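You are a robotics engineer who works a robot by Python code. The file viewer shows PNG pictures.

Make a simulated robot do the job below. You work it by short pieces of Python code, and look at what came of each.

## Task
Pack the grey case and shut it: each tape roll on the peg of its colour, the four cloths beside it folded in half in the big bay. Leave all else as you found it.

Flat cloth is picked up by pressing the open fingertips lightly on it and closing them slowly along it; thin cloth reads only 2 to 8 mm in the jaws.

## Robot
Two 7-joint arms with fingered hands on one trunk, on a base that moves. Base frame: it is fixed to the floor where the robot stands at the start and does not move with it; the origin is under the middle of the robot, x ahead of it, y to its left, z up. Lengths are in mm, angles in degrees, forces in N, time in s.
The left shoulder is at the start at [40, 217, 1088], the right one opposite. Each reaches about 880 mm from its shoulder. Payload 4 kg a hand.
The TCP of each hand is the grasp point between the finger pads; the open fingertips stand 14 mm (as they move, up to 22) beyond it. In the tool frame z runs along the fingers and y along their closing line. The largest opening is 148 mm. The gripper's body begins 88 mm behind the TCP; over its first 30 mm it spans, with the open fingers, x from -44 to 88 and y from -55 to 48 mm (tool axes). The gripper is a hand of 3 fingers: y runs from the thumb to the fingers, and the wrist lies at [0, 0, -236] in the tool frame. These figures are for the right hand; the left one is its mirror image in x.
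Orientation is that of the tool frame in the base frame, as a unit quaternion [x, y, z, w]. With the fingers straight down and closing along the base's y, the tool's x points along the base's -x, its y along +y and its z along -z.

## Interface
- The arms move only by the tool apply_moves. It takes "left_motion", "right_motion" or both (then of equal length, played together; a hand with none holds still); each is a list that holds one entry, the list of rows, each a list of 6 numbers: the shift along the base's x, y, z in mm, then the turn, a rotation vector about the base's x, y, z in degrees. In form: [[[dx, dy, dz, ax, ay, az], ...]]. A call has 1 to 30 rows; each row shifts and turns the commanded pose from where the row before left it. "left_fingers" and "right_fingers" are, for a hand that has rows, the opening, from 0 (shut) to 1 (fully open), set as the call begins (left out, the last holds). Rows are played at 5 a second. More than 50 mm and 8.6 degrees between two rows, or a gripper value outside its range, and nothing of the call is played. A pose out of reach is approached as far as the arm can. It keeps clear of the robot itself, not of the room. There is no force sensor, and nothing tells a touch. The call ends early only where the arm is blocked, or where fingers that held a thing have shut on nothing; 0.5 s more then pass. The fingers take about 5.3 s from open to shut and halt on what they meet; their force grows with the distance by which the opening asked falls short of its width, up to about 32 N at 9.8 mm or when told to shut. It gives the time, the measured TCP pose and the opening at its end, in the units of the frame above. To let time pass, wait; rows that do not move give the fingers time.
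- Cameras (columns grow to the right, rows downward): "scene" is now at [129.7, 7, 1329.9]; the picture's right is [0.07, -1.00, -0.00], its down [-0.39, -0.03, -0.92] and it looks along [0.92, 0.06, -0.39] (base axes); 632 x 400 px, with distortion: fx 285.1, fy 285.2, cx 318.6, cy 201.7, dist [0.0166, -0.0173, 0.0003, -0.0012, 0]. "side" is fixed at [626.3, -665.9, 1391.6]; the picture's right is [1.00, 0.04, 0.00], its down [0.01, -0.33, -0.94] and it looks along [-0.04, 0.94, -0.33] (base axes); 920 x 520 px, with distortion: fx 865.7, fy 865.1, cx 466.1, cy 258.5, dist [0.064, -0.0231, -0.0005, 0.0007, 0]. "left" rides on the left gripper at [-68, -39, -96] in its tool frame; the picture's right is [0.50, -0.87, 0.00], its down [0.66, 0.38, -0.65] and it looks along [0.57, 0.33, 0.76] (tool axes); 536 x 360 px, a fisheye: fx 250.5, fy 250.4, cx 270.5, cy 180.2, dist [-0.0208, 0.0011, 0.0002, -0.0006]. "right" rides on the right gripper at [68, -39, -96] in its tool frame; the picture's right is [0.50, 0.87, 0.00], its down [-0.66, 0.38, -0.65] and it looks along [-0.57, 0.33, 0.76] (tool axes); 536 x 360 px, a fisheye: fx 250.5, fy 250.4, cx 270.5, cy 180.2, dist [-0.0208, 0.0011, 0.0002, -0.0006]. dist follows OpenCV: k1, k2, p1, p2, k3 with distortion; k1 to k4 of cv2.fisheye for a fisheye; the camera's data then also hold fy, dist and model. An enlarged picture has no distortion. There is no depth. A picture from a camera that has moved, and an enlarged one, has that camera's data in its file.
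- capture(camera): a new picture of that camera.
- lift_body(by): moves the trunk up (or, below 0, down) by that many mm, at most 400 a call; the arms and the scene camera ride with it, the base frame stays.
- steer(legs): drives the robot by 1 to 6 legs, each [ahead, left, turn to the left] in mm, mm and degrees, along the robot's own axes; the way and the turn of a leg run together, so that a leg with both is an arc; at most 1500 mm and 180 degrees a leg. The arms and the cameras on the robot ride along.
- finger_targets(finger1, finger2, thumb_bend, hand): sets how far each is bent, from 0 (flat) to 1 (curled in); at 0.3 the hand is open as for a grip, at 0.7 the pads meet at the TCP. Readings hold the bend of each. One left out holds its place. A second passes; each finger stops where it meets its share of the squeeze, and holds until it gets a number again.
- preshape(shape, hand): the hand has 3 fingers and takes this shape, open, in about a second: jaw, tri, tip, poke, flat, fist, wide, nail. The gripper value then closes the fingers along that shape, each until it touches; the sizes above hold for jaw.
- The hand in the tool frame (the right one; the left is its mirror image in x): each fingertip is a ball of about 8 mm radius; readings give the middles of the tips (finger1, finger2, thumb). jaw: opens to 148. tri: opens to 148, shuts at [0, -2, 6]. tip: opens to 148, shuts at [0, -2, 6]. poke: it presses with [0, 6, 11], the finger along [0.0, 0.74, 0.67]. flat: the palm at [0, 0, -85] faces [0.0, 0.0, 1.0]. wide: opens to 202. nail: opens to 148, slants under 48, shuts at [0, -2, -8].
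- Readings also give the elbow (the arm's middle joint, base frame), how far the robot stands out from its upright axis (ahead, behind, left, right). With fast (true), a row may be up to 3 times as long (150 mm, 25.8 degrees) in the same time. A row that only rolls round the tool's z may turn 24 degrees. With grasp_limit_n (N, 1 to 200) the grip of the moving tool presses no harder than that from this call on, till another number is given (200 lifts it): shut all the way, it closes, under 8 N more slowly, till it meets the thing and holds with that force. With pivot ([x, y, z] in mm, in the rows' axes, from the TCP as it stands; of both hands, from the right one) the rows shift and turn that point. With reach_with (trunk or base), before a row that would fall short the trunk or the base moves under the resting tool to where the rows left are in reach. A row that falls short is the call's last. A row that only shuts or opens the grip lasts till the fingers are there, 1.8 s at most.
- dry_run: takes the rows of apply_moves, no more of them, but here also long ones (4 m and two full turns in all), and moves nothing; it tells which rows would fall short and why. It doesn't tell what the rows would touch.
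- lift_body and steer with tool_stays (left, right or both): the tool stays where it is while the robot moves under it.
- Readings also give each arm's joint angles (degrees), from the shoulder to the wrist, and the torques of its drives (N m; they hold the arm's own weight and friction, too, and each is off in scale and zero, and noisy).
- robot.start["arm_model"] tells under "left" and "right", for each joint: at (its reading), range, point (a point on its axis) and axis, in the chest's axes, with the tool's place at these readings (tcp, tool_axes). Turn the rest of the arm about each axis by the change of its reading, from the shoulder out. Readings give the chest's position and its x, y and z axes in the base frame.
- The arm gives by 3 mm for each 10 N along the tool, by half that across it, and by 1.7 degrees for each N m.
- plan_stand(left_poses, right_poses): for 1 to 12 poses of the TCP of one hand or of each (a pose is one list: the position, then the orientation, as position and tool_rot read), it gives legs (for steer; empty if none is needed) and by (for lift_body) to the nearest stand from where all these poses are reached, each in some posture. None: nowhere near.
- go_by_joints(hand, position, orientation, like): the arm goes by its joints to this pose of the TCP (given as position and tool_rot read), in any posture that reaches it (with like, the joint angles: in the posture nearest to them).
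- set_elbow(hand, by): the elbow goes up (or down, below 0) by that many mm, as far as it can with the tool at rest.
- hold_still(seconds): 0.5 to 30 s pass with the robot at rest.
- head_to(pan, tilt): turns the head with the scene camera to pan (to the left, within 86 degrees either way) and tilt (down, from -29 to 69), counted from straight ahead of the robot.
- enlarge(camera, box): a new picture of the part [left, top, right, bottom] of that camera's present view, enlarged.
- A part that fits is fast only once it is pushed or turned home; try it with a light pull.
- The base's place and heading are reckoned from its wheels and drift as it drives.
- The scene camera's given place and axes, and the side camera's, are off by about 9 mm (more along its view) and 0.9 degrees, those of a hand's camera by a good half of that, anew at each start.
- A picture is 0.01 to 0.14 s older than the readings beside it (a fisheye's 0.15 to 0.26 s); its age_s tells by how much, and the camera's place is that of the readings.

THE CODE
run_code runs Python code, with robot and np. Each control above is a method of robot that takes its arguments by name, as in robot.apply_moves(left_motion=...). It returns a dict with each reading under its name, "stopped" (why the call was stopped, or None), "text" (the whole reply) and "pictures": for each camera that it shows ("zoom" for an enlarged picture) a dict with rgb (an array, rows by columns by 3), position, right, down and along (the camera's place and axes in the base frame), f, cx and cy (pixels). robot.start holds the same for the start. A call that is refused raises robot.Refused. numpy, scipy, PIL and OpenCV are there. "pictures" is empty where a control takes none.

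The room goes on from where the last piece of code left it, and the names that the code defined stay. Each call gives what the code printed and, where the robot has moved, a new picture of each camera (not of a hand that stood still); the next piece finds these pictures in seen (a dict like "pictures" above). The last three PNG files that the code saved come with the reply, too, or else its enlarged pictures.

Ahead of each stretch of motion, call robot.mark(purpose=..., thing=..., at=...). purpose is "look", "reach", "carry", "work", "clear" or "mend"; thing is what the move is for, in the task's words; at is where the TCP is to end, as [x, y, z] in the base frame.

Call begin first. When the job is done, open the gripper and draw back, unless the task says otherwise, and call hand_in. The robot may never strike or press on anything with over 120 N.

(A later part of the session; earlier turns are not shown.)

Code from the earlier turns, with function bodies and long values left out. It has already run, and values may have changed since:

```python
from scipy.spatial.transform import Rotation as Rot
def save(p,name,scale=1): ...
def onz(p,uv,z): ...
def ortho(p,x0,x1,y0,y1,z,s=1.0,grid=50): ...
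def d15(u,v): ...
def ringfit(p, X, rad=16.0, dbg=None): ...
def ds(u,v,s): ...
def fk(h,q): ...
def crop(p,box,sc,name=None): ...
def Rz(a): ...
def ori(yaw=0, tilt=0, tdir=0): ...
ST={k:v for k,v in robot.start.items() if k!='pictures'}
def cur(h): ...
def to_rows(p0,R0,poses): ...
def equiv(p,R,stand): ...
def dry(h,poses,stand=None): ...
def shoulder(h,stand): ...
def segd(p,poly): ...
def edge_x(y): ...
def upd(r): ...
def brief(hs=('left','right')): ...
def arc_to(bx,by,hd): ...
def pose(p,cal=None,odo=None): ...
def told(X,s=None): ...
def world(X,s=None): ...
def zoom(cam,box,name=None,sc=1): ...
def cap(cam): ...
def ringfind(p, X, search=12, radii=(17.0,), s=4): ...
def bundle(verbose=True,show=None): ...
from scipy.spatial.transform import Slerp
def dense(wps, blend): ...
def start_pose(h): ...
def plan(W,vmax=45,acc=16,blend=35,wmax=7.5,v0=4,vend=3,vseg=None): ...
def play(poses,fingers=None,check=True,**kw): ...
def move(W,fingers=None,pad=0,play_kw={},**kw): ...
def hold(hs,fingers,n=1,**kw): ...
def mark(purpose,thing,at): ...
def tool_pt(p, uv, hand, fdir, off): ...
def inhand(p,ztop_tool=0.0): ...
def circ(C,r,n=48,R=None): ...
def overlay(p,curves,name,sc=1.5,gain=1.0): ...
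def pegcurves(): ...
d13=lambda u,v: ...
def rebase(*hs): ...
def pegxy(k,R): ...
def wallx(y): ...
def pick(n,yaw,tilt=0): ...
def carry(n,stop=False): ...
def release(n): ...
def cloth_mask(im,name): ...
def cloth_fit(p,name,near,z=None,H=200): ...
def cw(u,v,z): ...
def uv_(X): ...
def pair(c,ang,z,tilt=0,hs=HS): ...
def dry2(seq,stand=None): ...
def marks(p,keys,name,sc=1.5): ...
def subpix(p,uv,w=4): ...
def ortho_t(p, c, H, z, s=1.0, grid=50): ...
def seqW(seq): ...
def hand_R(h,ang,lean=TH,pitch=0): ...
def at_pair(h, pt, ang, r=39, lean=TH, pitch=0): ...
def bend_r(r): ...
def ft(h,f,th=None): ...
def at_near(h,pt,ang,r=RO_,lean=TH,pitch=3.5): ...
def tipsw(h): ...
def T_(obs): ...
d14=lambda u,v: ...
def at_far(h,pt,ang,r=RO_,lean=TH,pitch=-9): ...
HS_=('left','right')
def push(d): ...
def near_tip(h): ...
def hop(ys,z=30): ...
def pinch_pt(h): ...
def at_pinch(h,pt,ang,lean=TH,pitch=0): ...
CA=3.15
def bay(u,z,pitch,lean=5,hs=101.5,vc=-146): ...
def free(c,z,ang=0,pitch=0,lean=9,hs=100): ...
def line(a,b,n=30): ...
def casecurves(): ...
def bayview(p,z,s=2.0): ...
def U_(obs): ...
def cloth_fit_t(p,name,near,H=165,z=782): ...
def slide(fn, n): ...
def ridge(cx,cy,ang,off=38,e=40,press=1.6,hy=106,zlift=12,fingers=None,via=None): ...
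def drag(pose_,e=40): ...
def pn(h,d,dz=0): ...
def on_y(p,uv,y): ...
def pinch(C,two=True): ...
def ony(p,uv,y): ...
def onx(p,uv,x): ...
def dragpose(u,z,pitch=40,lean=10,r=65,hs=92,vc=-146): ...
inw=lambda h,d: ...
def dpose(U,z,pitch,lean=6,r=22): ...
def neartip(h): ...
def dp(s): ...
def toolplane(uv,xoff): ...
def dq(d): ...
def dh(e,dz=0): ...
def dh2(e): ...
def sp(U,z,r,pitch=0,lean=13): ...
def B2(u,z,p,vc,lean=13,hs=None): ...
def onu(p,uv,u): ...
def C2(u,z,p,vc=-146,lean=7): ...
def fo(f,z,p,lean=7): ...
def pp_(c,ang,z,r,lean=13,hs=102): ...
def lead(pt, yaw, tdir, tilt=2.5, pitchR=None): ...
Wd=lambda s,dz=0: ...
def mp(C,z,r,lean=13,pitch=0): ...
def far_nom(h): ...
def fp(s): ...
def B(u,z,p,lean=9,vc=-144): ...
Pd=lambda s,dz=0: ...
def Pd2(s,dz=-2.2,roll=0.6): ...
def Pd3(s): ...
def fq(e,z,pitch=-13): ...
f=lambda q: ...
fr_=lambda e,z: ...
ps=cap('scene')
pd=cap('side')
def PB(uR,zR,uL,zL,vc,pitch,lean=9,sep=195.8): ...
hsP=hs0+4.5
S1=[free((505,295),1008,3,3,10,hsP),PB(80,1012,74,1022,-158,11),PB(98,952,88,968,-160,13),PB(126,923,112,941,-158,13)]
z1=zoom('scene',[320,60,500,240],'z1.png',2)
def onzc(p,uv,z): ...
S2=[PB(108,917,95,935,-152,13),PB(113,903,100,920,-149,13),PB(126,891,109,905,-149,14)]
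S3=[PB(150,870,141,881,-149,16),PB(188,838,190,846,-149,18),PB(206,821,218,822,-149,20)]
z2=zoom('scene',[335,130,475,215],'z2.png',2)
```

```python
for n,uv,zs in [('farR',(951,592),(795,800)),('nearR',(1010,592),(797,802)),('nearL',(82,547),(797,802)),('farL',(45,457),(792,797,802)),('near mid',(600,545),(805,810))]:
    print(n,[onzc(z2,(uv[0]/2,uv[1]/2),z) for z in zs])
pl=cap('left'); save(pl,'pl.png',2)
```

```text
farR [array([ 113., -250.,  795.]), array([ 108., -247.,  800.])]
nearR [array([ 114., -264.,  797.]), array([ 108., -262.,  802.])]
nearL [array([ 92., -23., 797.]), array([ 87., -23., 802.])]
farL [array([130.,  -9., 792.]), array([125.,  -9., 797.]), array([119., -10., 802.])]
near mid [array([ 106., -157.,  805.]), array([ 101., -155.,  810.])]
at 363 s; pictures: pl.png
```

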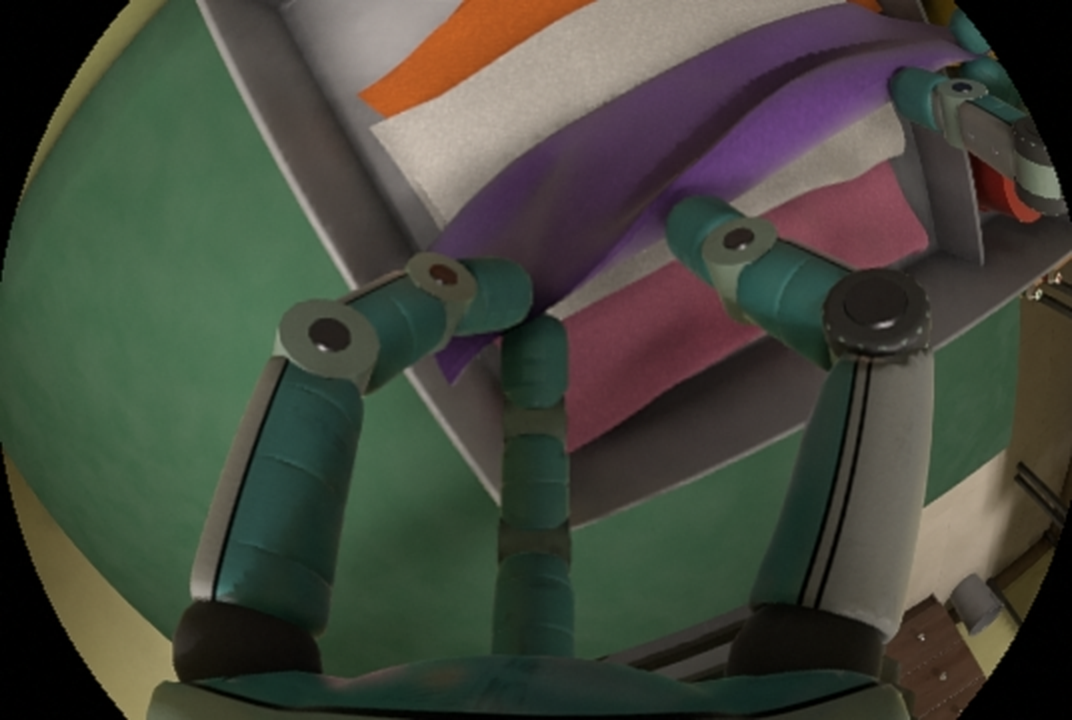

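```python
S3=[PB(150,870,146,881,-149,16),PB(187,838,198,846,-149,19),PB(205,822,226,823,-149,21)]
print(dry2(S3+[PB(203,885,218,885,-149,20)]))
r=move(seqW(S3),vmax=13,acc=4,blend=[12,12],v0=2,vend=2)
z2=zoom('scene',[335,115,475,215],'z2.png',2)
```

```text
every row is in reach
 left: 14 rows, at [805.7 154.1 829. ], off [-0.8 -0.  -0.1], 0.1 deg, w 35.6, t 367.1
 right: 14 rows, at [797.2 -34.7 828.7], off [0.7 0.7 0.6], 0.4 deg, w 35.8, t 367.1
at 367 s; pictures: scene, right, left, side, z2.png
```

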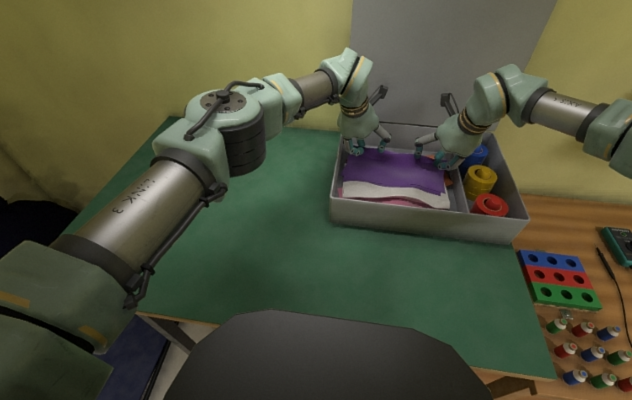

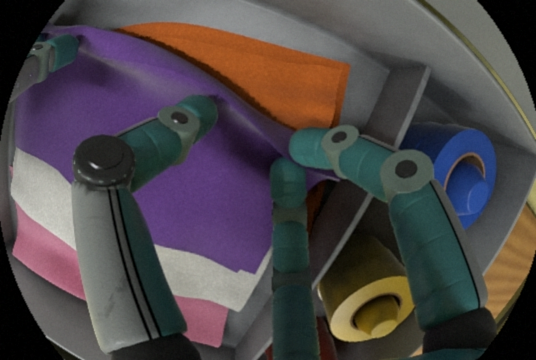

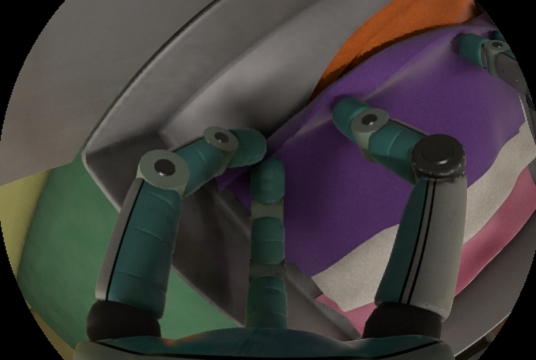

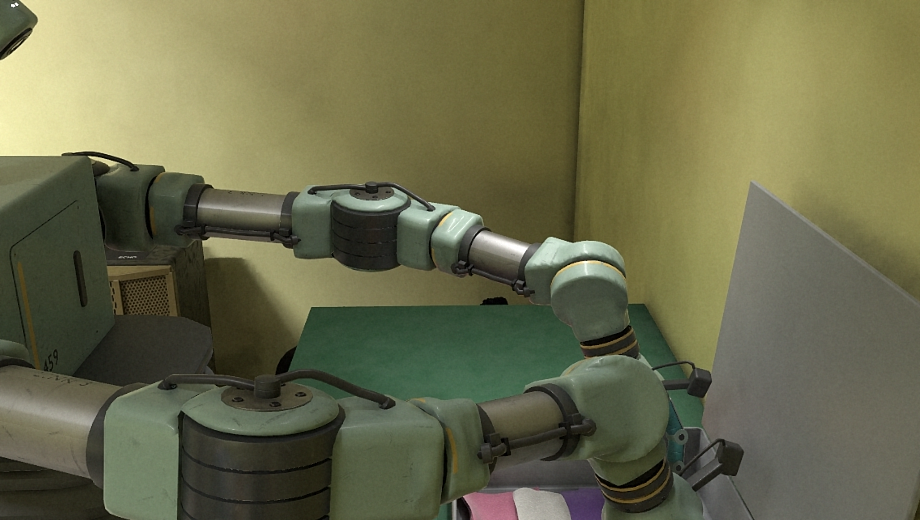

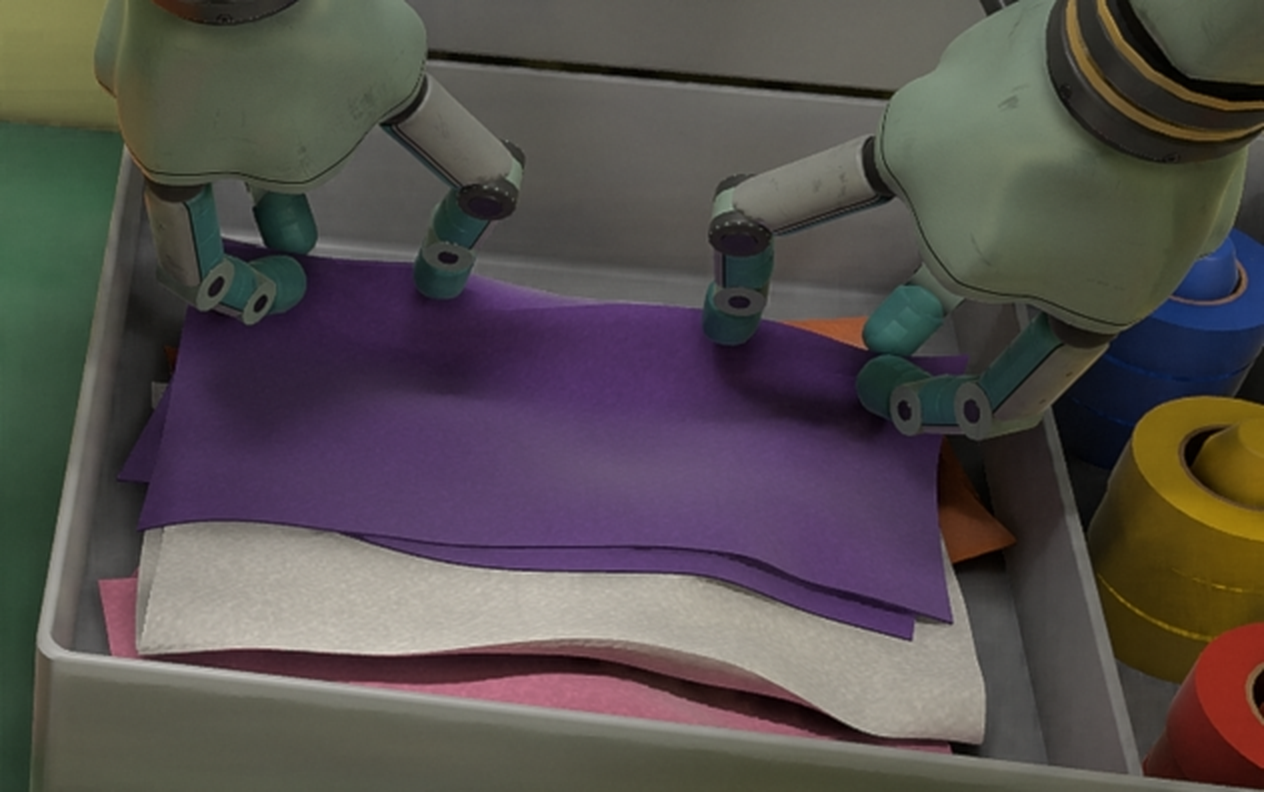

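```python
up=[PB(204,832,224,833,-149,21),PB(198,900,212,900,-149,21)]
mark('clear','purple cloth',up[-1]['right'][0])
L=plan(seqW(up),vmax=18,acc=5,v0=2,vend=3,blend=5)
L={h:[start_pose(h)]*3+L[h] for h in L}
r=play(L,{'left':30,'right':30})
z2=zoom('scene',[335,115,475,215],'z2.png',2)
```

```text
left: 11 rows, at [792.3 153.1 906.2], off [-0.3 -0.5  0.1], 0.3 deg, w 29.2, t 371.6
 right: 11 rows, at [790.3 -35.9 906.7], off [0.8 0.2 0.6], 0.3 deg, w 29.3, t 371.6
at 372 s; pictures: scene, right, left, side, z2.png
```

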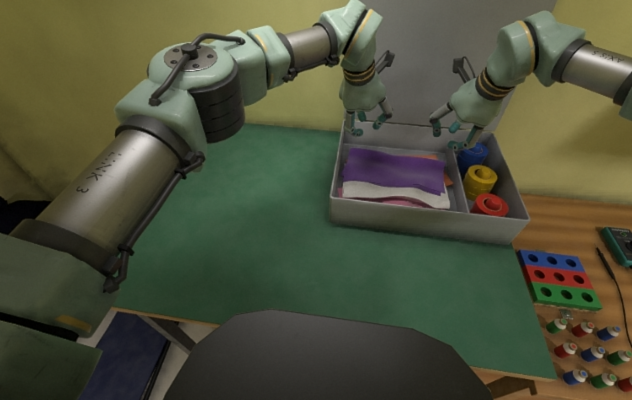

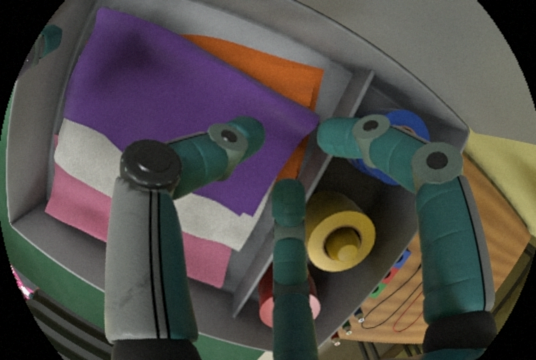

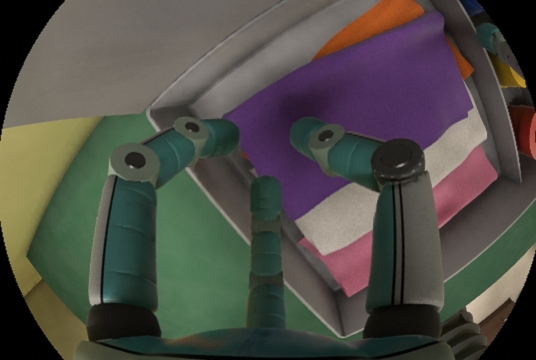

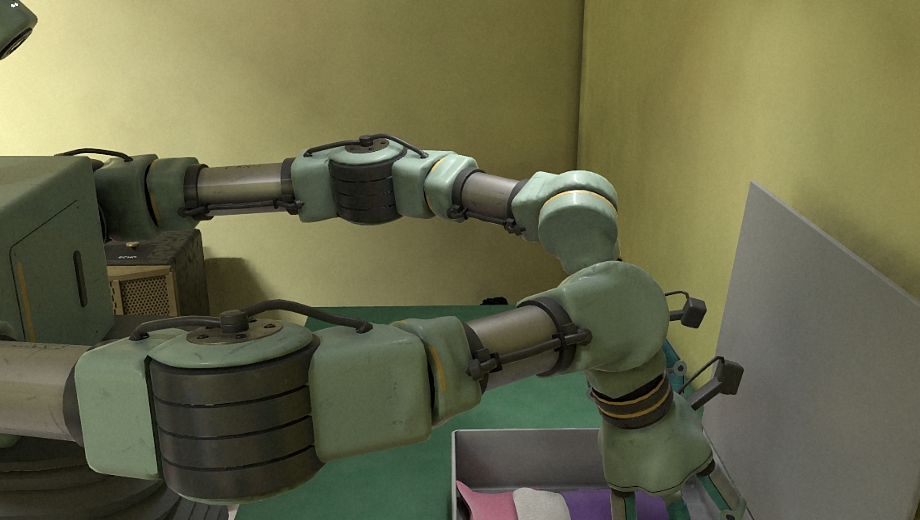

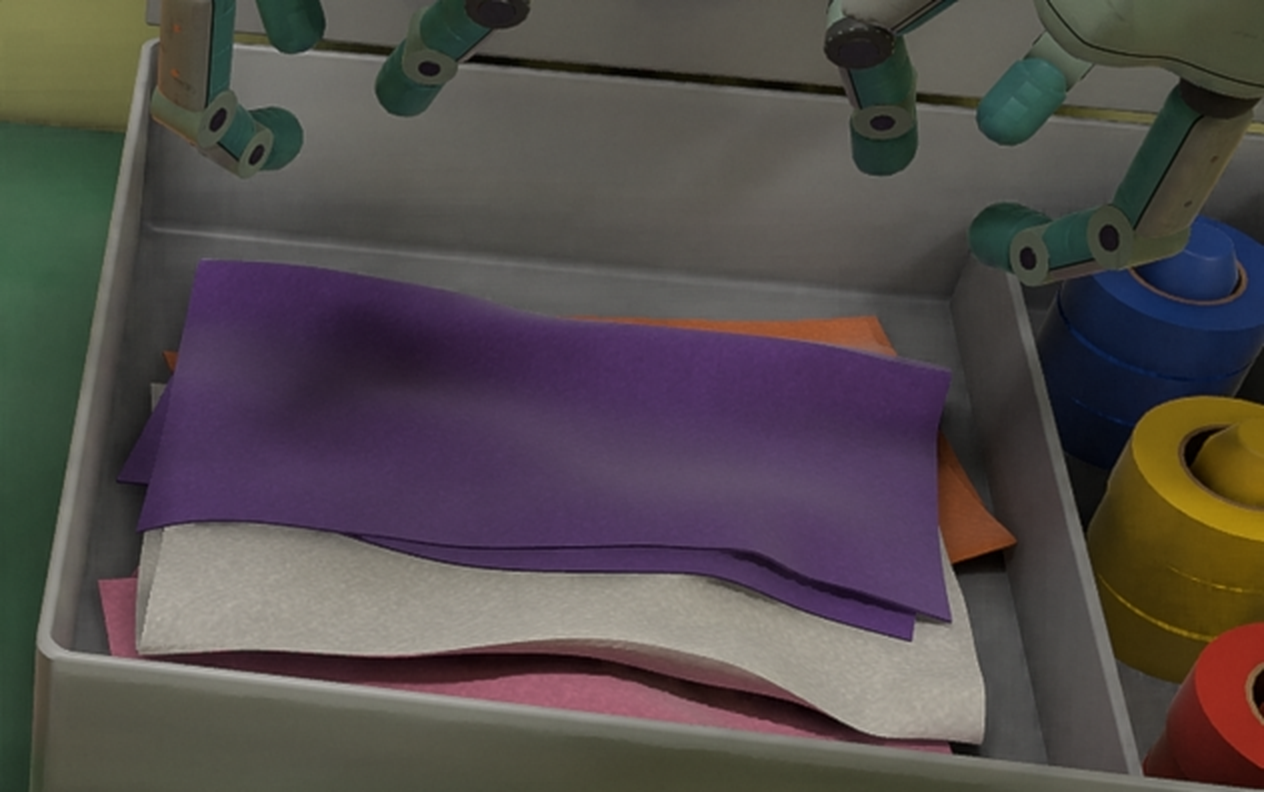

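```python
for n,uv,z in [('botR',(913,639),799),('topR',(951,622),802),('topL',(138,529),801),('botL',(117,480),797),('foldL',(203,261),812),('foldR',(951,370),818)]:
    print(n,onzc(z2,(uv[0]/2,uv[1]/2),z))
za=zoom('side',[640,160,920,520],'za.png',1.5)
zb=zoom('side',[730,170,810,230],'zb.png',1)
zc=zoom('side',[670,390,790,520],'zc.png',1)
brief()
```

```text
botR [ 104. -248.  799.]
topR [ 110. -258.  802.]
topL [113. -17. 801.]
botL [138.  -8. 797.]
foldL [234. -26. 812.]
foldR [ 208. -266.  818.]
left [792.3 153.1 906.2] z [ 0.35  -0.157 -0.924] yaw -4.2 w 29.2 elbow [469.0, 343.0, 1123.0] q [96.0, 0.6, -96.1, 44.3, -110.6, 80.5, -75.4]
right [790.3 -35.9 906.7] z [ 0.352  0.149 -0.924] yaw -177.9 w 29.3 elbow [472.0, -231.0, 1139.1] q [100.0, 31.3, -101.9, 69.3, -109.3, 77.2, -69.3]
t 371.6 base [79.2, 122.2, 4.5] chest [87.0, 121.3, 1087.4]
at 372 s; pictures: za.png, zb.png, zc.png
```

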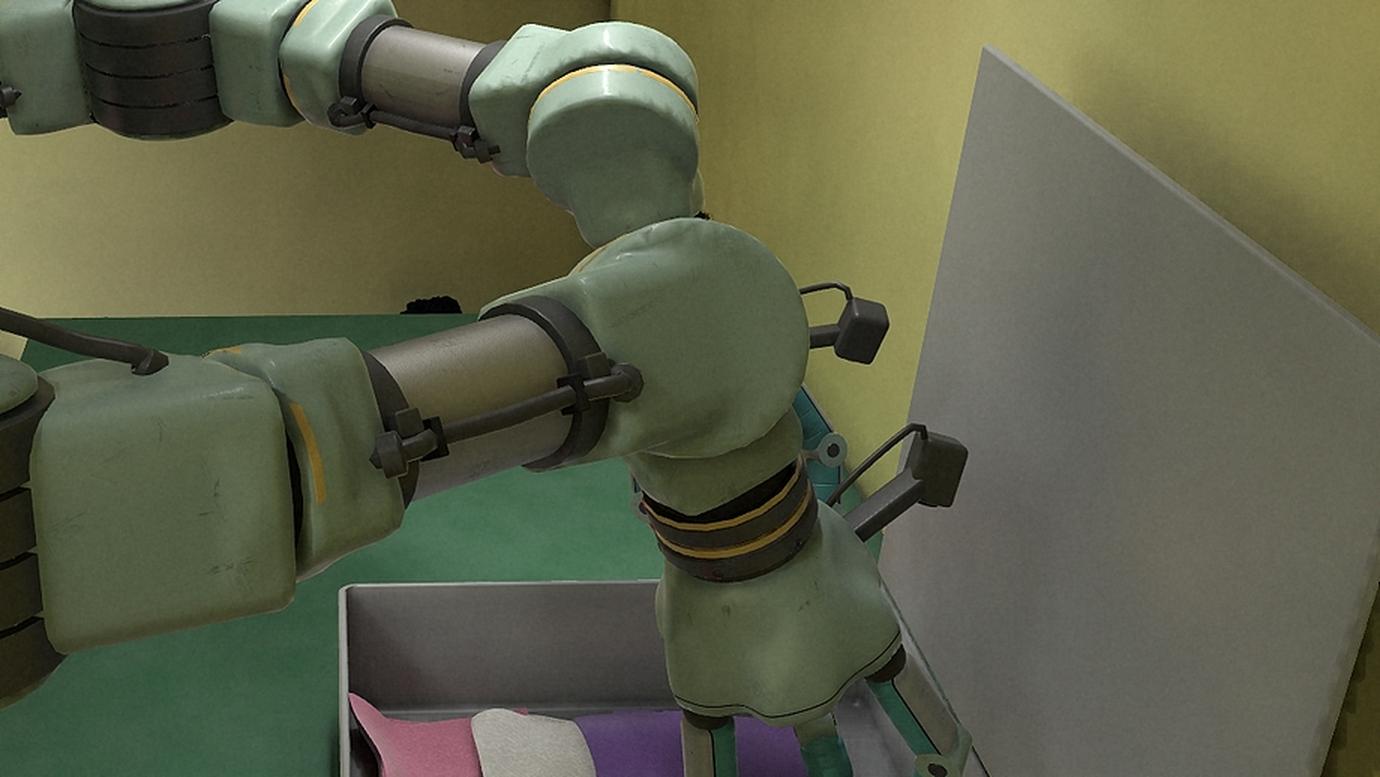

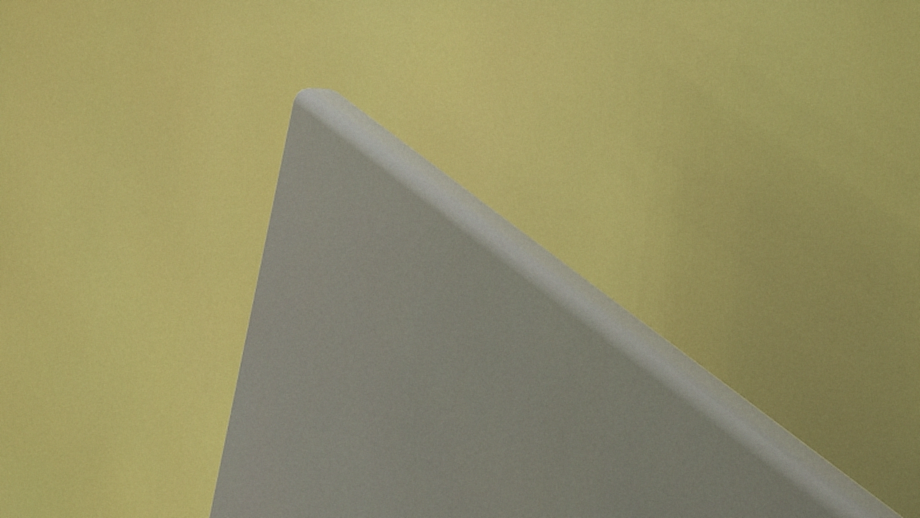

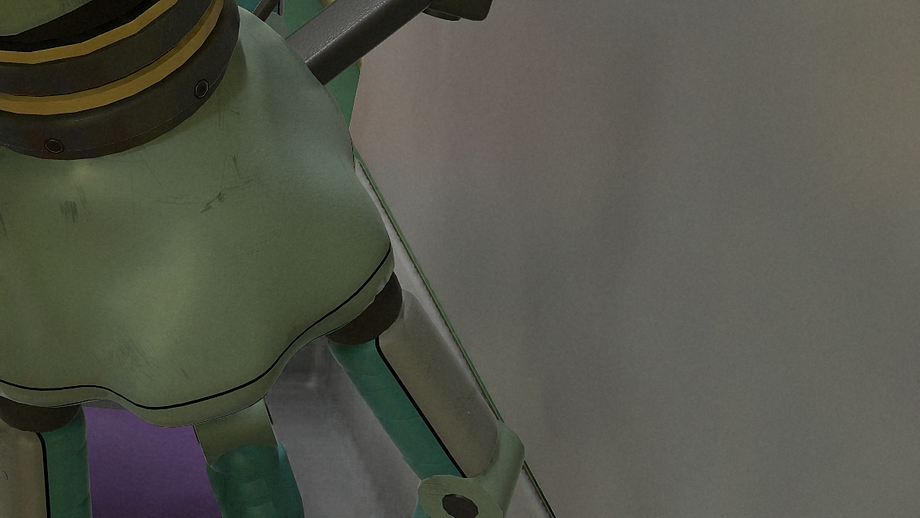

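```python
ps2=cap('scene'); save(ps2,'s1.png',2)
print('table back edge (side)',[onzc(pd,(a/1.5,b/1.5),781) for a,b in [(967,456),(1010,525),(1055,598)]])
print('table back edge (scene, before)',[onzc(ps,(a/2,b/2),781) for a,b in [(340,231),(500,243),(690,258),(1065,392),(1260,412)]])
print('lid top-left', [uv_(ony(zb,(a,b),cw(310,3,0)[1])).round(1) for a,b in [(297,97),(335,92)]])
am=robot.start['arm_model']; print(am['right'])
print({k:v for k,v in ST.items() if 'chest' in k or 'stands' in k or 'robot' in k})
```

```text
table back edge (side) [array([356., 561., 781.]), array([359., 373., 781.]), array([360., 216., 781.])]
table back edge (scene, before) [array([348., 567., 781.]), array([358., 304., 781.]), array([366.,   3., 781.]), array([ 158., -475.,  781.]), array([ 162., -702.,  781.])]
lid top-left [array([ 308.3,   -4.2, 1157.6]), array([ 312.7,   -4.5, 1158.2])]
{'at': [129.57, 31.11, -80.12, 100.69, -104.63, 142.65, 114.61], 'range': [[-66.0, 170.0], [-23.0, 147.0], [-147.0, 147.0], [2.0, 144.0], [-164.0, 164.0], [-164.0, 164.0], [-172.0, 172.0]], 'point': [[35.5, -146.5, 1.0], [35.5, -216.6, 1.0], [107.5, -273.2, 61.0], [284.1, -380.0, 214.9], [318.8, -308.3, 264.6], [348.0, -133.7, 330.4], [348.3, -133.6, 275.4]], 'axis': [[0.0, -1.0, 0.0], [0.6402, 0.0, -0.7682], [0.6577, -0.5167, 0.5481], [-0.6989, -0.147, 0.7], [0.1542, 0.9247, 0.3481], [-0.3552, 0.7889, -0.5014], [0.0065, 0.0014, -1.0]], 'slides': [False, False, False, False, False, False, False], 'tcp': [349.5, -133.3, 94.7], 'tool_axes': [[-1.0, 0.0027, -0.0065], [0.0026, 1.0, 0.0014], [0.0065, 0.0014, -1.0]]}
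{'robot x, y, heading': [79.2, 122.2, 4.5], 'stands out': [760.0, 280.0, 280.0, 460.0], 'chest position': [87.0, 121.3, 1087.4], 'chest axes': [[0.9971, 0.0759, -0.0057], [-0.0759, 0.9971, 0.0011], [0.0058, -0.0007, 1.0]]}
at 372 s; pictures: s1.png
```

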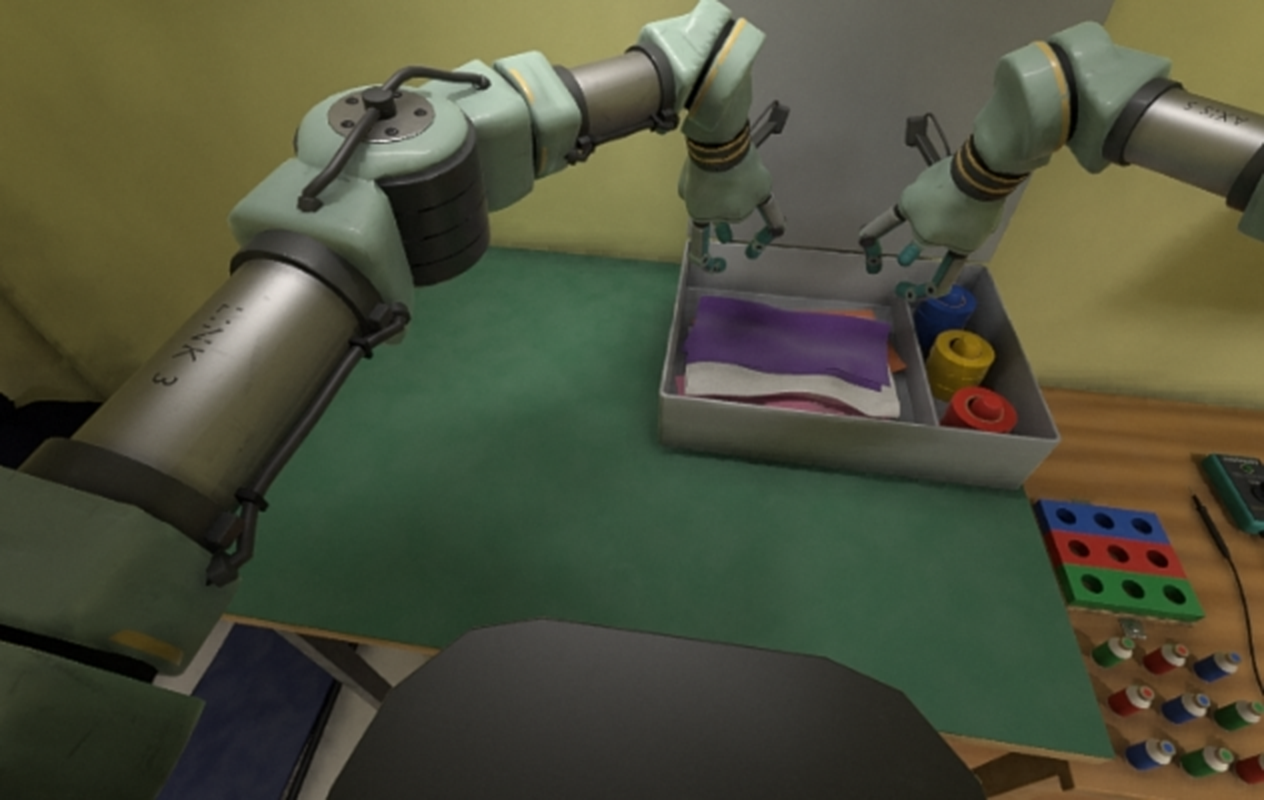

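```python
HG=np.array([287.6,866.3]); RE=291.; TH0=94.7; VG=-215.
def lidR(al):
    s,c=np.sin(np.radians(al)),np.cos(np.radians(al))
    return Rz(CA)*Rot.from_matrix(np.array([[0,-1,0],[-s,0,-c],[c,0,-s]],float).T)
def lidpt(th,rho,n):
    t=np.radians(th); q=HG+(RE-rho)*np.array([-np.cos(t),np.sin(t)])+n*np.array([np.sin(t),np.cos(t)]); return q
def by_thumb(q,al,w,v=None):
    R=lidR(al); r=8+w/2; return cw(q[0],VG if v is None else v,q[1])-R.apply([0,-r,6]),R
def by_pair(q,al,w,v=None):
    R=lidR(al); r=8+w/2; return cw(q[0],VG if v is None else v,q[1])-R.apply([0,r/2,6]),R
p0,R0=start_pose('right')
pre=by_thumb(lidpt(TH0,-22,17),44,70); hook=by_thumb(lidpt(TH0,15,19),45,70)
sl=Slerp([0,1],Rot.concatenate([R0,pre[1]]))
WR=[(cw(185,-238,985),sl(0.3)),(cw(215,-220,1140),sl(0.9)),by_thumb(lidpt(TH0,-26,-12),43,70),pre,hook]
sw=[by_pair(lidpt(88,40,-12),50,44),by_pair(lidpt(70,28,-11),55,44),by_pair(lidpt(50,22,-11),48,22),by_pair(lidpt(25,16,-11),38,22),by_pair(lidpt(5,10,-11),30,22),by_thumb((20,877),42,60)]
print([uv_(p).round(0).tolist() for p,R in WR+sw], np.degrees((pre[1]*R0.inv()).magnitude()))
print(dry('right',WR+sw)[:900])
WL=[(cw(185,-35,960),hand_R('left',CA,9,18)),(cw(110,60,1000),hand_R('left',CA,6,12)),(np.array([600,350,1005.]),hand_R('left',CA,3,8)),(np.array([520,410,1005.]),hand_R('left',CA,0,5)),(np.array([490,430,1005.]),hand_R('left',CA,0,5))]
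print(dry('left',WL)[:600])
L=plan({'right':WR,'left':WL},vmax=40,acc=10,vseg=[40,40,28,16,10],blend=[40,40,12,12]); print(len(L['right']))
# clearance of right-hand parts from the lid's inner face while it stands
for i,(p,R) in enumerate(L['right']):
    w=min(70,29+28*0.2*i); r=8+w/2
    pts={'f1':(.866*r,r/2,6),'f2':(-.866*r,r/2,6),'th':(0,-r,6),'cam':(80,-50,-100),'k1':(.866*(r+28),(r+28)/2,-28),'k2':(-.866*(r+28),(r+28)/2,-28),'kt':(0,-r-28,-28)}
    o={}
    for k,q in pts.items():
        X=uv_(p+R.apply(q)); d=np.array([X[0],X[2]])-HG; t=np.radians(TH0)
        o[k]=(int(RE-d@[-np.cos(t),np.sin(t)]),int(d@[np.sin(t),np.cos(t)]))
    print(i,o)
```

```text
[[185.0, -238.0, 985.0], [215.0, -220.0, 1140.0], [268.0, -215.0, 1156.0], [296.0, -215.0, 1150.0], [295.0, -215.0, 1114.0], [274.0, -215.0, 1131.0], [196.0, -215.0, 1123.0], [109.0, -215.0, 1076.0], [35.0, -215.0, 984.0], [6.0, -215.0, 891.0], [-10.0, -215.0, 853.0]] 87.57664648698264
right hand would fall short: row 10, 11 (row 10: joint 5 at its end (1 is at the shoulder); short by 79.0 mm and 7.0 degrees; another posture of the arm reaches the last pose; with reach_with the robot looks for a place from which the rows are in reach)
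right fingertips at the last pose, as now bent (base frame): [[580.0, -39.0, 841.0], [578.0, 1.0, 840.0], [602.0, -18.0, 866.0]]
every row is in reach
left fingertips at the last pose, as now bent (base frame): [[510.0, 443.0, 1001.0], [470.0, 440.0, 997.0], [492.0, 408.0, 999.0]]
28
0 {'f1': (252, -75), 'f2': (269, -110), 'th': (255, -92), 'cam': (122, -67), 'k1': (214, -69), 'k2': (252, -147), 'kt': (221, -106)}
1 {'f1': (242, -76), 'f2': (261, -115), 'th': (244, -93), 'cam': (111, -69), 'k1': (204, -71), 'k2': (245, -153), 'kt': (209, -107)}
2 {'f1': (226, -79), 'f2': (248, -121), 'th': (227, -94), 'cam': (94, -73), 'k1': (189, -76), 'k2': (233, -160), 'kt': (190, -107)}
3 {'f1': (206, -83), 'f2': (230, -128), 'th': (203, -95), 'cam': (73, -79), 'k1': (171, -84), 'k2': (216, -168), 'kt': (166, -106)}
4 {'f1': (185, -87), 'f2': (210, -132), 'th': (178, -94), 'cam': (51, -85), 'k1': (152, -91), 'k2': (198, -174), 'kt': (140, -104)}
5 {'f1': (165, -90), 'f2': (190, -135), 'th': (153, -91), 'cam': (30, -90), 'k1': (134, -98), 'k2': (179, -177), 'kt': (113, -100)}
6 {'f1': (145, -91), 'f2': (170, -135), 'th': (128, -86), 'cam': (10, -95), 'k1': (117, -103), 'k2': (160, -177), 'kt': (87, -94)}
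7 {'f1': (125, -92), 'f2': (150, -132), 'th': (102, -79), 'cam': (-8, -99), 'k1': (100, -107), 'k2': (141, -175), 'kt': (60, -87)}
8 {'f1': (106, -93), 'f2': (128, -128), 'th': (77, -74), 'cam': (-27, -104), 'k1': (83, -113), 'k2': (119, -171), 'kt': (35, -81)}
9 {'f1': (87, -95), 'f2': (105, -123), 'th': (53, -70), 'cam': (-44, -110), 'k1': (67, -118), 'k2': (96, -164), 'kt': (10, -77)}
10 {'f1': (69, -96), 'f2': (82, -117), 'th': (30, -66), 'cam': (-61, -117), 'k1': (51, -123), 'k2': (73, -157), 'kt': (-12, -73)}
11 {'f1': (54, -95), 'f2': (63, -109), 'th': (11, -61), 'cam': (-73, -121), 'k1': (39, -125), 'k2': (54, -147), 'kt': (-31, -68)}
12 {'f1': (45, -92), 'f2': (51, -100), 'th': (0, -54), 'cam': (-81, -121), 'k1': (31, -123), 'k2': (41, -138), 'kt': (-43, -62)}
13 {'f1': (37, -84), 'f2': (41, -91), 'th': (-9, -46), 'cam': (-87, -116), 'k1': (24, -117), 'k2': (32, -128), 'kt': (-52, -54)}
14 {'f1': (32, -75), 'f2': (35, -79), 'th': (-15, -36), 'cam': (-91, -108), 'k1': (20, -108), 'k2': (25, -116), 'kt': (-58, -44)}
15 {'f1': (28, -64), 'f2': (30, -67), 'th': (-20, -25), 'cam': (-94, -100), 'k1': (17, -98), 'k2': (20, -103), 'kt': (-63, -34)}
16 {'f1': (26, -55), 'f2': (26, -55), 'th': (-23, -15), 'cam': (-95, -93), 'k1': (16, -90), 'k2': (16, -91), 'kt': (-66, -24)}
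17 {'f1': (25, -49), 'f2': (25, -49), 'th': (-24, -9), 'cam': (-96, -88), 'k1': (15, -84), 'k2': (15, -84), 'kt': (-67, -18)}
18 {'f1': (25, -45), 'f2': (25, -45), 'th': (-24, -5), 'cam': (-96, -83), 'k1': (15, -80), 'k2': (15, -80), 'kt': (-67, -14)}
19 {'f1': (25, -40), 'f2': (25, -40), 'th': (-24, 0), 'cam': (-96, -78), 'k1': (15, -76), 'k2': (15, -76), 'kt': (-67, -9)}
20 {'f1': (26, -36), 'f2': (26, -36), 'th': (-23, 3), 'cam': (-95, -74), 'k1': (16, -71), 'k2': (16, -71), 'kt': (-66, -4)}
21 {'f1': (27, -32), 'f2': (27, -32), 'th': (-22, 8), 'cam': (-95, -69), 'k1': (16, -67), 'k2': (16, -67), 'kt': (-66, 0)}
22 {'f1': (28, -29), 'f2': (28, -29), 'th': (-21, 11), 'cam': (-93, -66), 'k1': (18, -64), 'k2': (18, -64), 'kt': (-64, 3)}
23 {'f1': (30, -26), 'f2': (30, -26), 'th': (-19, 14), 'cam': (-91, -63), 'k1': (19, -61), 'k2': (19, -61), 'kt': (-62, 5)}
24 {'f1': (37, -23), 'f2': (37, -23), 'th': (-12, 17), 'cam': (-84, -59), 'k1': (26, -58), 'k2': (26, -58), 'kt': (-55, 9)}
25 {'f1': (47, -23), 'f2': (47, -23), 'th': (-2, 18), 'cam': (-75, -58), 'k1': (36, -58), 'k2': (36, -58), 'kt': (-45, 9)}
26 {'f1': (56, -22), 'f2': (56, -22), 'th': (7, 18), 'cam': (-66, -57), 'k1': (45, -57), 'k2': (45, -57), 'kt': (-35, 10)}
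27 {'f1': (64, -22), 'f2': (64, -22), 'th': (15, 19), 'cam': (-58, -57), 'k1': (52, -57), 'k2': (52, -57), 'kt': (-28, 11)}
at 372 s; pictures: scene, side
```

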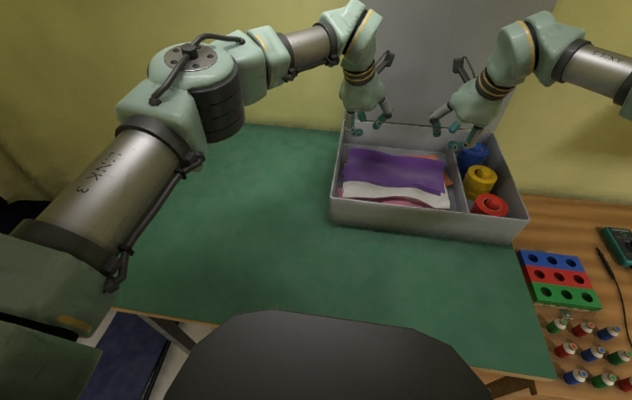

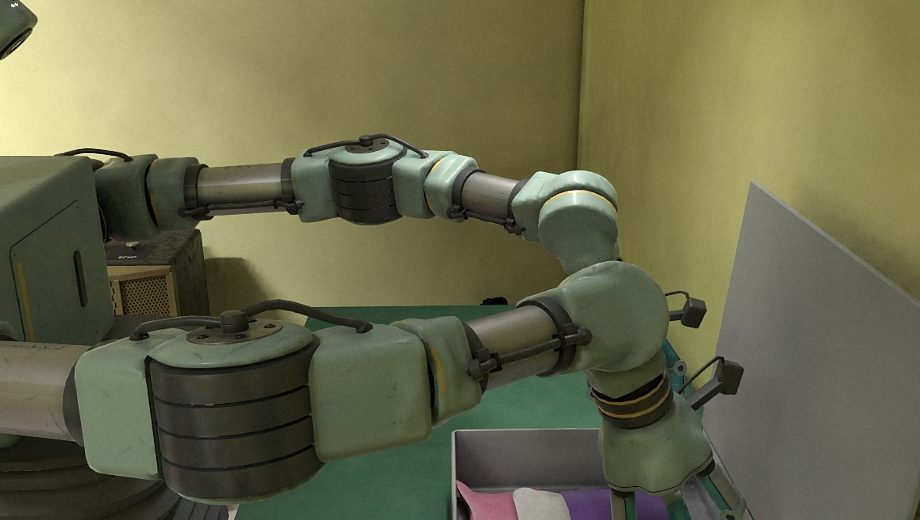

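```python
def trial(v,als):
    global VG
    VG=v
    pre=by_thumb(lidpt(TH0,-22,17),44,70); hook=by_thumb(lidpt(TH0,15,19),45,70)
    sl=Slerp([0,1],Rot.concatenate([R0,pre[1]]))
    W=[(cw(185,(-243+v)/2,985),sl(0.3)),(cw(215,v,1140),sl(0.9)),by_thumb(lidpt(TH0,-26,-12),43,70),pre,hook]
    sw=[by_pair(lidpt(88,40,-12),50,44),by_pair(lidpt(70,28,-11),55,44),by_pair(lidpt(50,22,-11),als[0],22),by_pair(lidpt(25,16,-11),als[1],22),by_pair(lidpt(5,10,-11),als[2],22),by_thumb((20,877),als[3],60)]
    return dry('right',W+sw).split('\n')[0][:200]
for v in (-140,-215,-290,-340):
    for als in ((50,42,35,42),(52,46,42,48),(55,52,50,55)):
        print(v,als,trial(v,als))
```

```text
-140 (50, 42, 35, 42) right hand would fall short: row 10, 11 (row 10: joint 3, 5 at its end (1 is at the shoulder); short by 31.0 mm and 2.0 degrees; another posture of the arm reaches the last pose; with reach_with the r
-140 (52, 46, 42, 48) every row is in reach
-140 (55, 52, 50, 55) every row is in reach
-215 (50, 42, 35, 42) right hand would fall short: row 10, 11 (row 10: joint 5 at its end (1 is at the shoulder); short by 55.0 mm and 5.0 degrees; another posture of the arm reaches the last pose; with reach_with the robo
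-215 (52, 46, 42, 48) right hand would fall short: row 10, 11 (row 10: joint 5 at its end (1 is at the shoulder); short by 21.0 mm and 1.0 degrees; another posture of the arm reaches the last pose; with reach_with the robo
-215 (55, 52, 50, 55) every row is in reach
-290 (50, 42, 35, 42) right hand would fall short: row 10, 11 (row 10: joint 5 at its end (1 is at the shoulder); short by 58.0 mm and 5.0 degrees; another posture of the arm reaches the last pose; with reach_with the robo
-290 (52, 46, 42, 48) right hand would fall short: row 10, 11 (row 10: joint 5 at its end (1 is at the shoulder); short by 24.0 mm and 1.0 degrees; another posture of the arm reaches the last pose; with reach_with the robo
-290 (55, 52, 50, 55) every row is in reach
-340 (50, 42, 35, 42) right hand would fall short: row 10, 11 (row 10: joint 5 at its end (1 is at the shoulder); short by 49.0 mm and 4.0 degrees; another posture of the arm reaches the last pose; with reach_with the robo
-340 (52, 46, 42, 48) right hand would fall short: row 10, 11 (row 10: joint 5 at its end (1 is at the shoulder); short by 15.0 mm and 1.0 degrees; another posture of the arm reaches the last pose; with reach_with the robo
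-340 (55, 52, 50, 55) every row is in reach
at 372 s; pictures: scene, side
```

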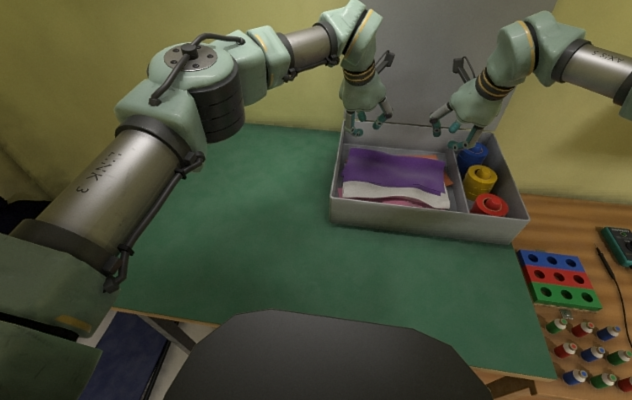

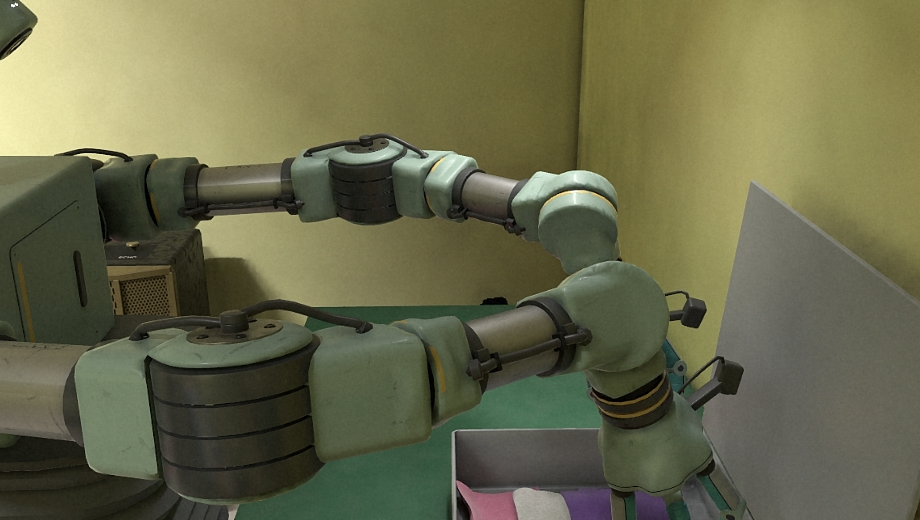

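```python
VG=-200.
pre=by_thumb(lidpt(TH0,-22,17),44,70); hook=by_thumb(lidpt(TH0,15,19),45,70)
sl=Slerp([0,1],Rot.concatenate([R0,pre[1]]))
WR=[(cw(185,-232,985),sl(0.3)),(cw(215,-205,1140),sl(0.9)),by_thumb(lidpt(TH0,-28,-12),43,70),pre,hook]
def swing(th,w=46):
    al=np.interp(th,[5,70,85,94.7],[50,50,47,45]); rho=np.interp(th,[6,12,25,40,55,70,85,94.7],[12,14,17,20,25,34,45,50]); n=np.interp(th,[6,30,50,80,94.7],[-14,-12,-11,-13,-15])
    return by_pair(lidpt(th,rho,n),al,w)
print(dry('right',WR+[swing(t) for t in (90,80,70,60,50,40,30,20,12,6)]+[by_pair((-13,868),50,46),by_pair((-15,845),51,46)])[:250])
L=plan({'right':WR,'left':WL},vmax=40,acc=10,vseg=[40,40,28,16,10],blend=[40,40,12,12]); print(len(L['right']))
mark('reach','lid of the grey case',hook[0])
r=play(L,{'right':70,'left':148})
brief()
za=zoom('side',[720,130,920,330],'za.png',1.3)
```

```text
every row is in reach
right fingertips at the last pose, as now bent (base frame): [[581.0, -24.0, 848.0], [578.0, 16.0, 847.0], [606.0, -3.0, 869.0]]
28
 right: 28 rows, at [ 885.5   13.1 1114.1], off [-0.   0.4  0.4], 0.3 deg, w 70.0, t 378.6
 left: 28 rows, at [ 489.4  429.9 1004.8], off [-0.6 -0.1 -0.2], 0.2 deg, w 147.8, t 378.6
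left [ 489.4  429.9 1004.8] z [ 0.09   0.002 -0.996] yaw 3.1 w 147.8 elbow [282.0, 639.0, 1207.0] q [122.3, 55.2, -102.6, 115.9, -109.0, 112.4, -68.7]
right [ 885.5   13.1 1114.1] z [ 0.707  0.04  -0.706] yaw -266.4 w 70.0 elbow [482.0, -134.0, 1204.0] q [108.7, 15.6, -90.2, 46.9, -128.0, 80.0, 12.3]
t 378.6 base [79.2, 122.2, 4.5] chest [86.0, 123.3, 1087.5]
at 379 s; pictures: scene, right, left, side, za.png
```

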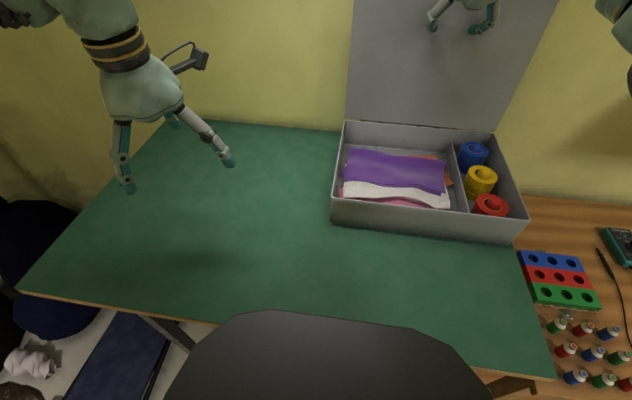

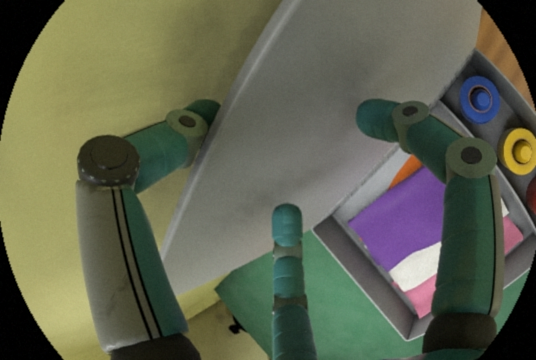

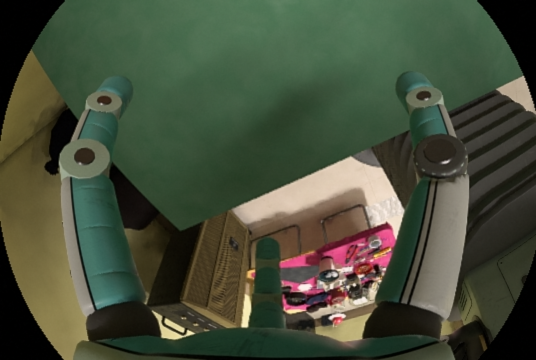

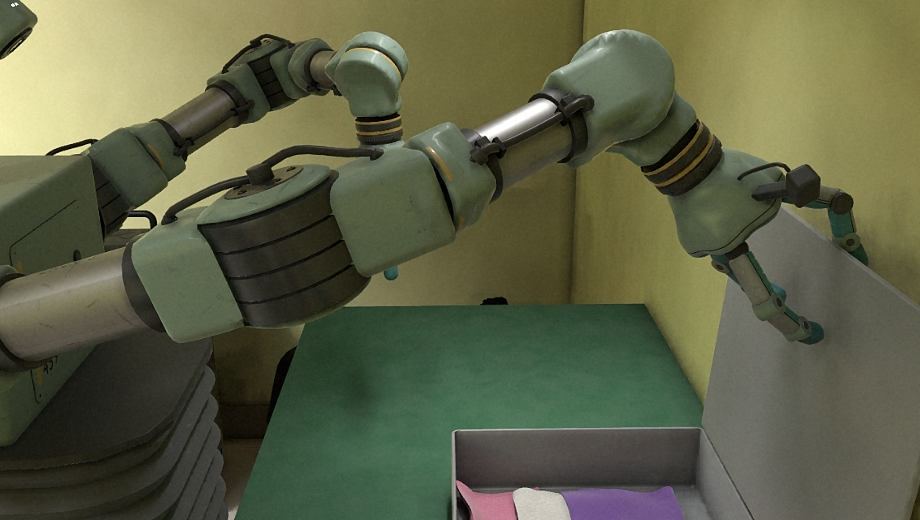

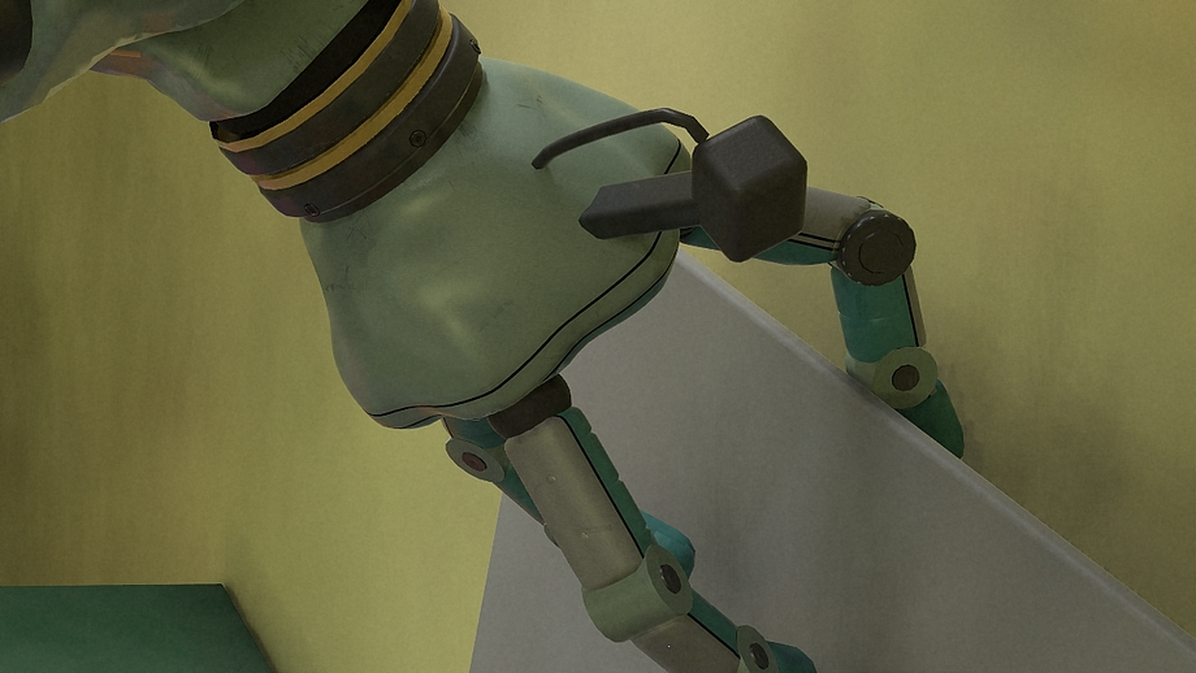

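```python
pr=cap('right'); save(pr,'pr.png',2)
zb=zoom('side',[730,170,900,360],'zb.png',1.4)
p,R=cur('right')
for n,a,b in [('th distal',(905,377),(186,122)),('th mid',(880,247),(108,158))]:
    X,e=T_([(za,(a[0]/1.3,a[1]/1.3)),(pr,b)]); print(n,uv_(X).round(0),R.inv().apply(X-p).round(0),e)
print('edge at v=-200',[onu(za,(a/1.3,b/1.3),308.5) for a,b in [(700,275),(850,383),(950,460),(1150,615)]])
print([uv_(p+R.apply(t)).round(1) for t in ST['right_fingertips']])
REFs=zoom('scene',[320,100,545,255]); save(REFs,'ref.png',1.5)
```

```text
th distal [ 318. -207. 1160.] [  7. -49. -16.] [0.5 0.5]
th mid [ 308. -204. 1191.] [  5. -64. -45.] [0.9 0.9]
edge at v=-200 [array([ 308.5, -103.6, 1154.7]), array([ 308.5, -199.3, 1156.1]), array([ 308.5, -252.3, 1155.9]), array([ 308.5, -339.1, 1155.2])]
[array([ 283.9, -237. , 1095.1]), array([ 283.7, -163.1, 1094.9]), array([ 328.7, -199.1, 1140.5])]
at 379 s; pictures: pr.png, zb.png, ref.png
```

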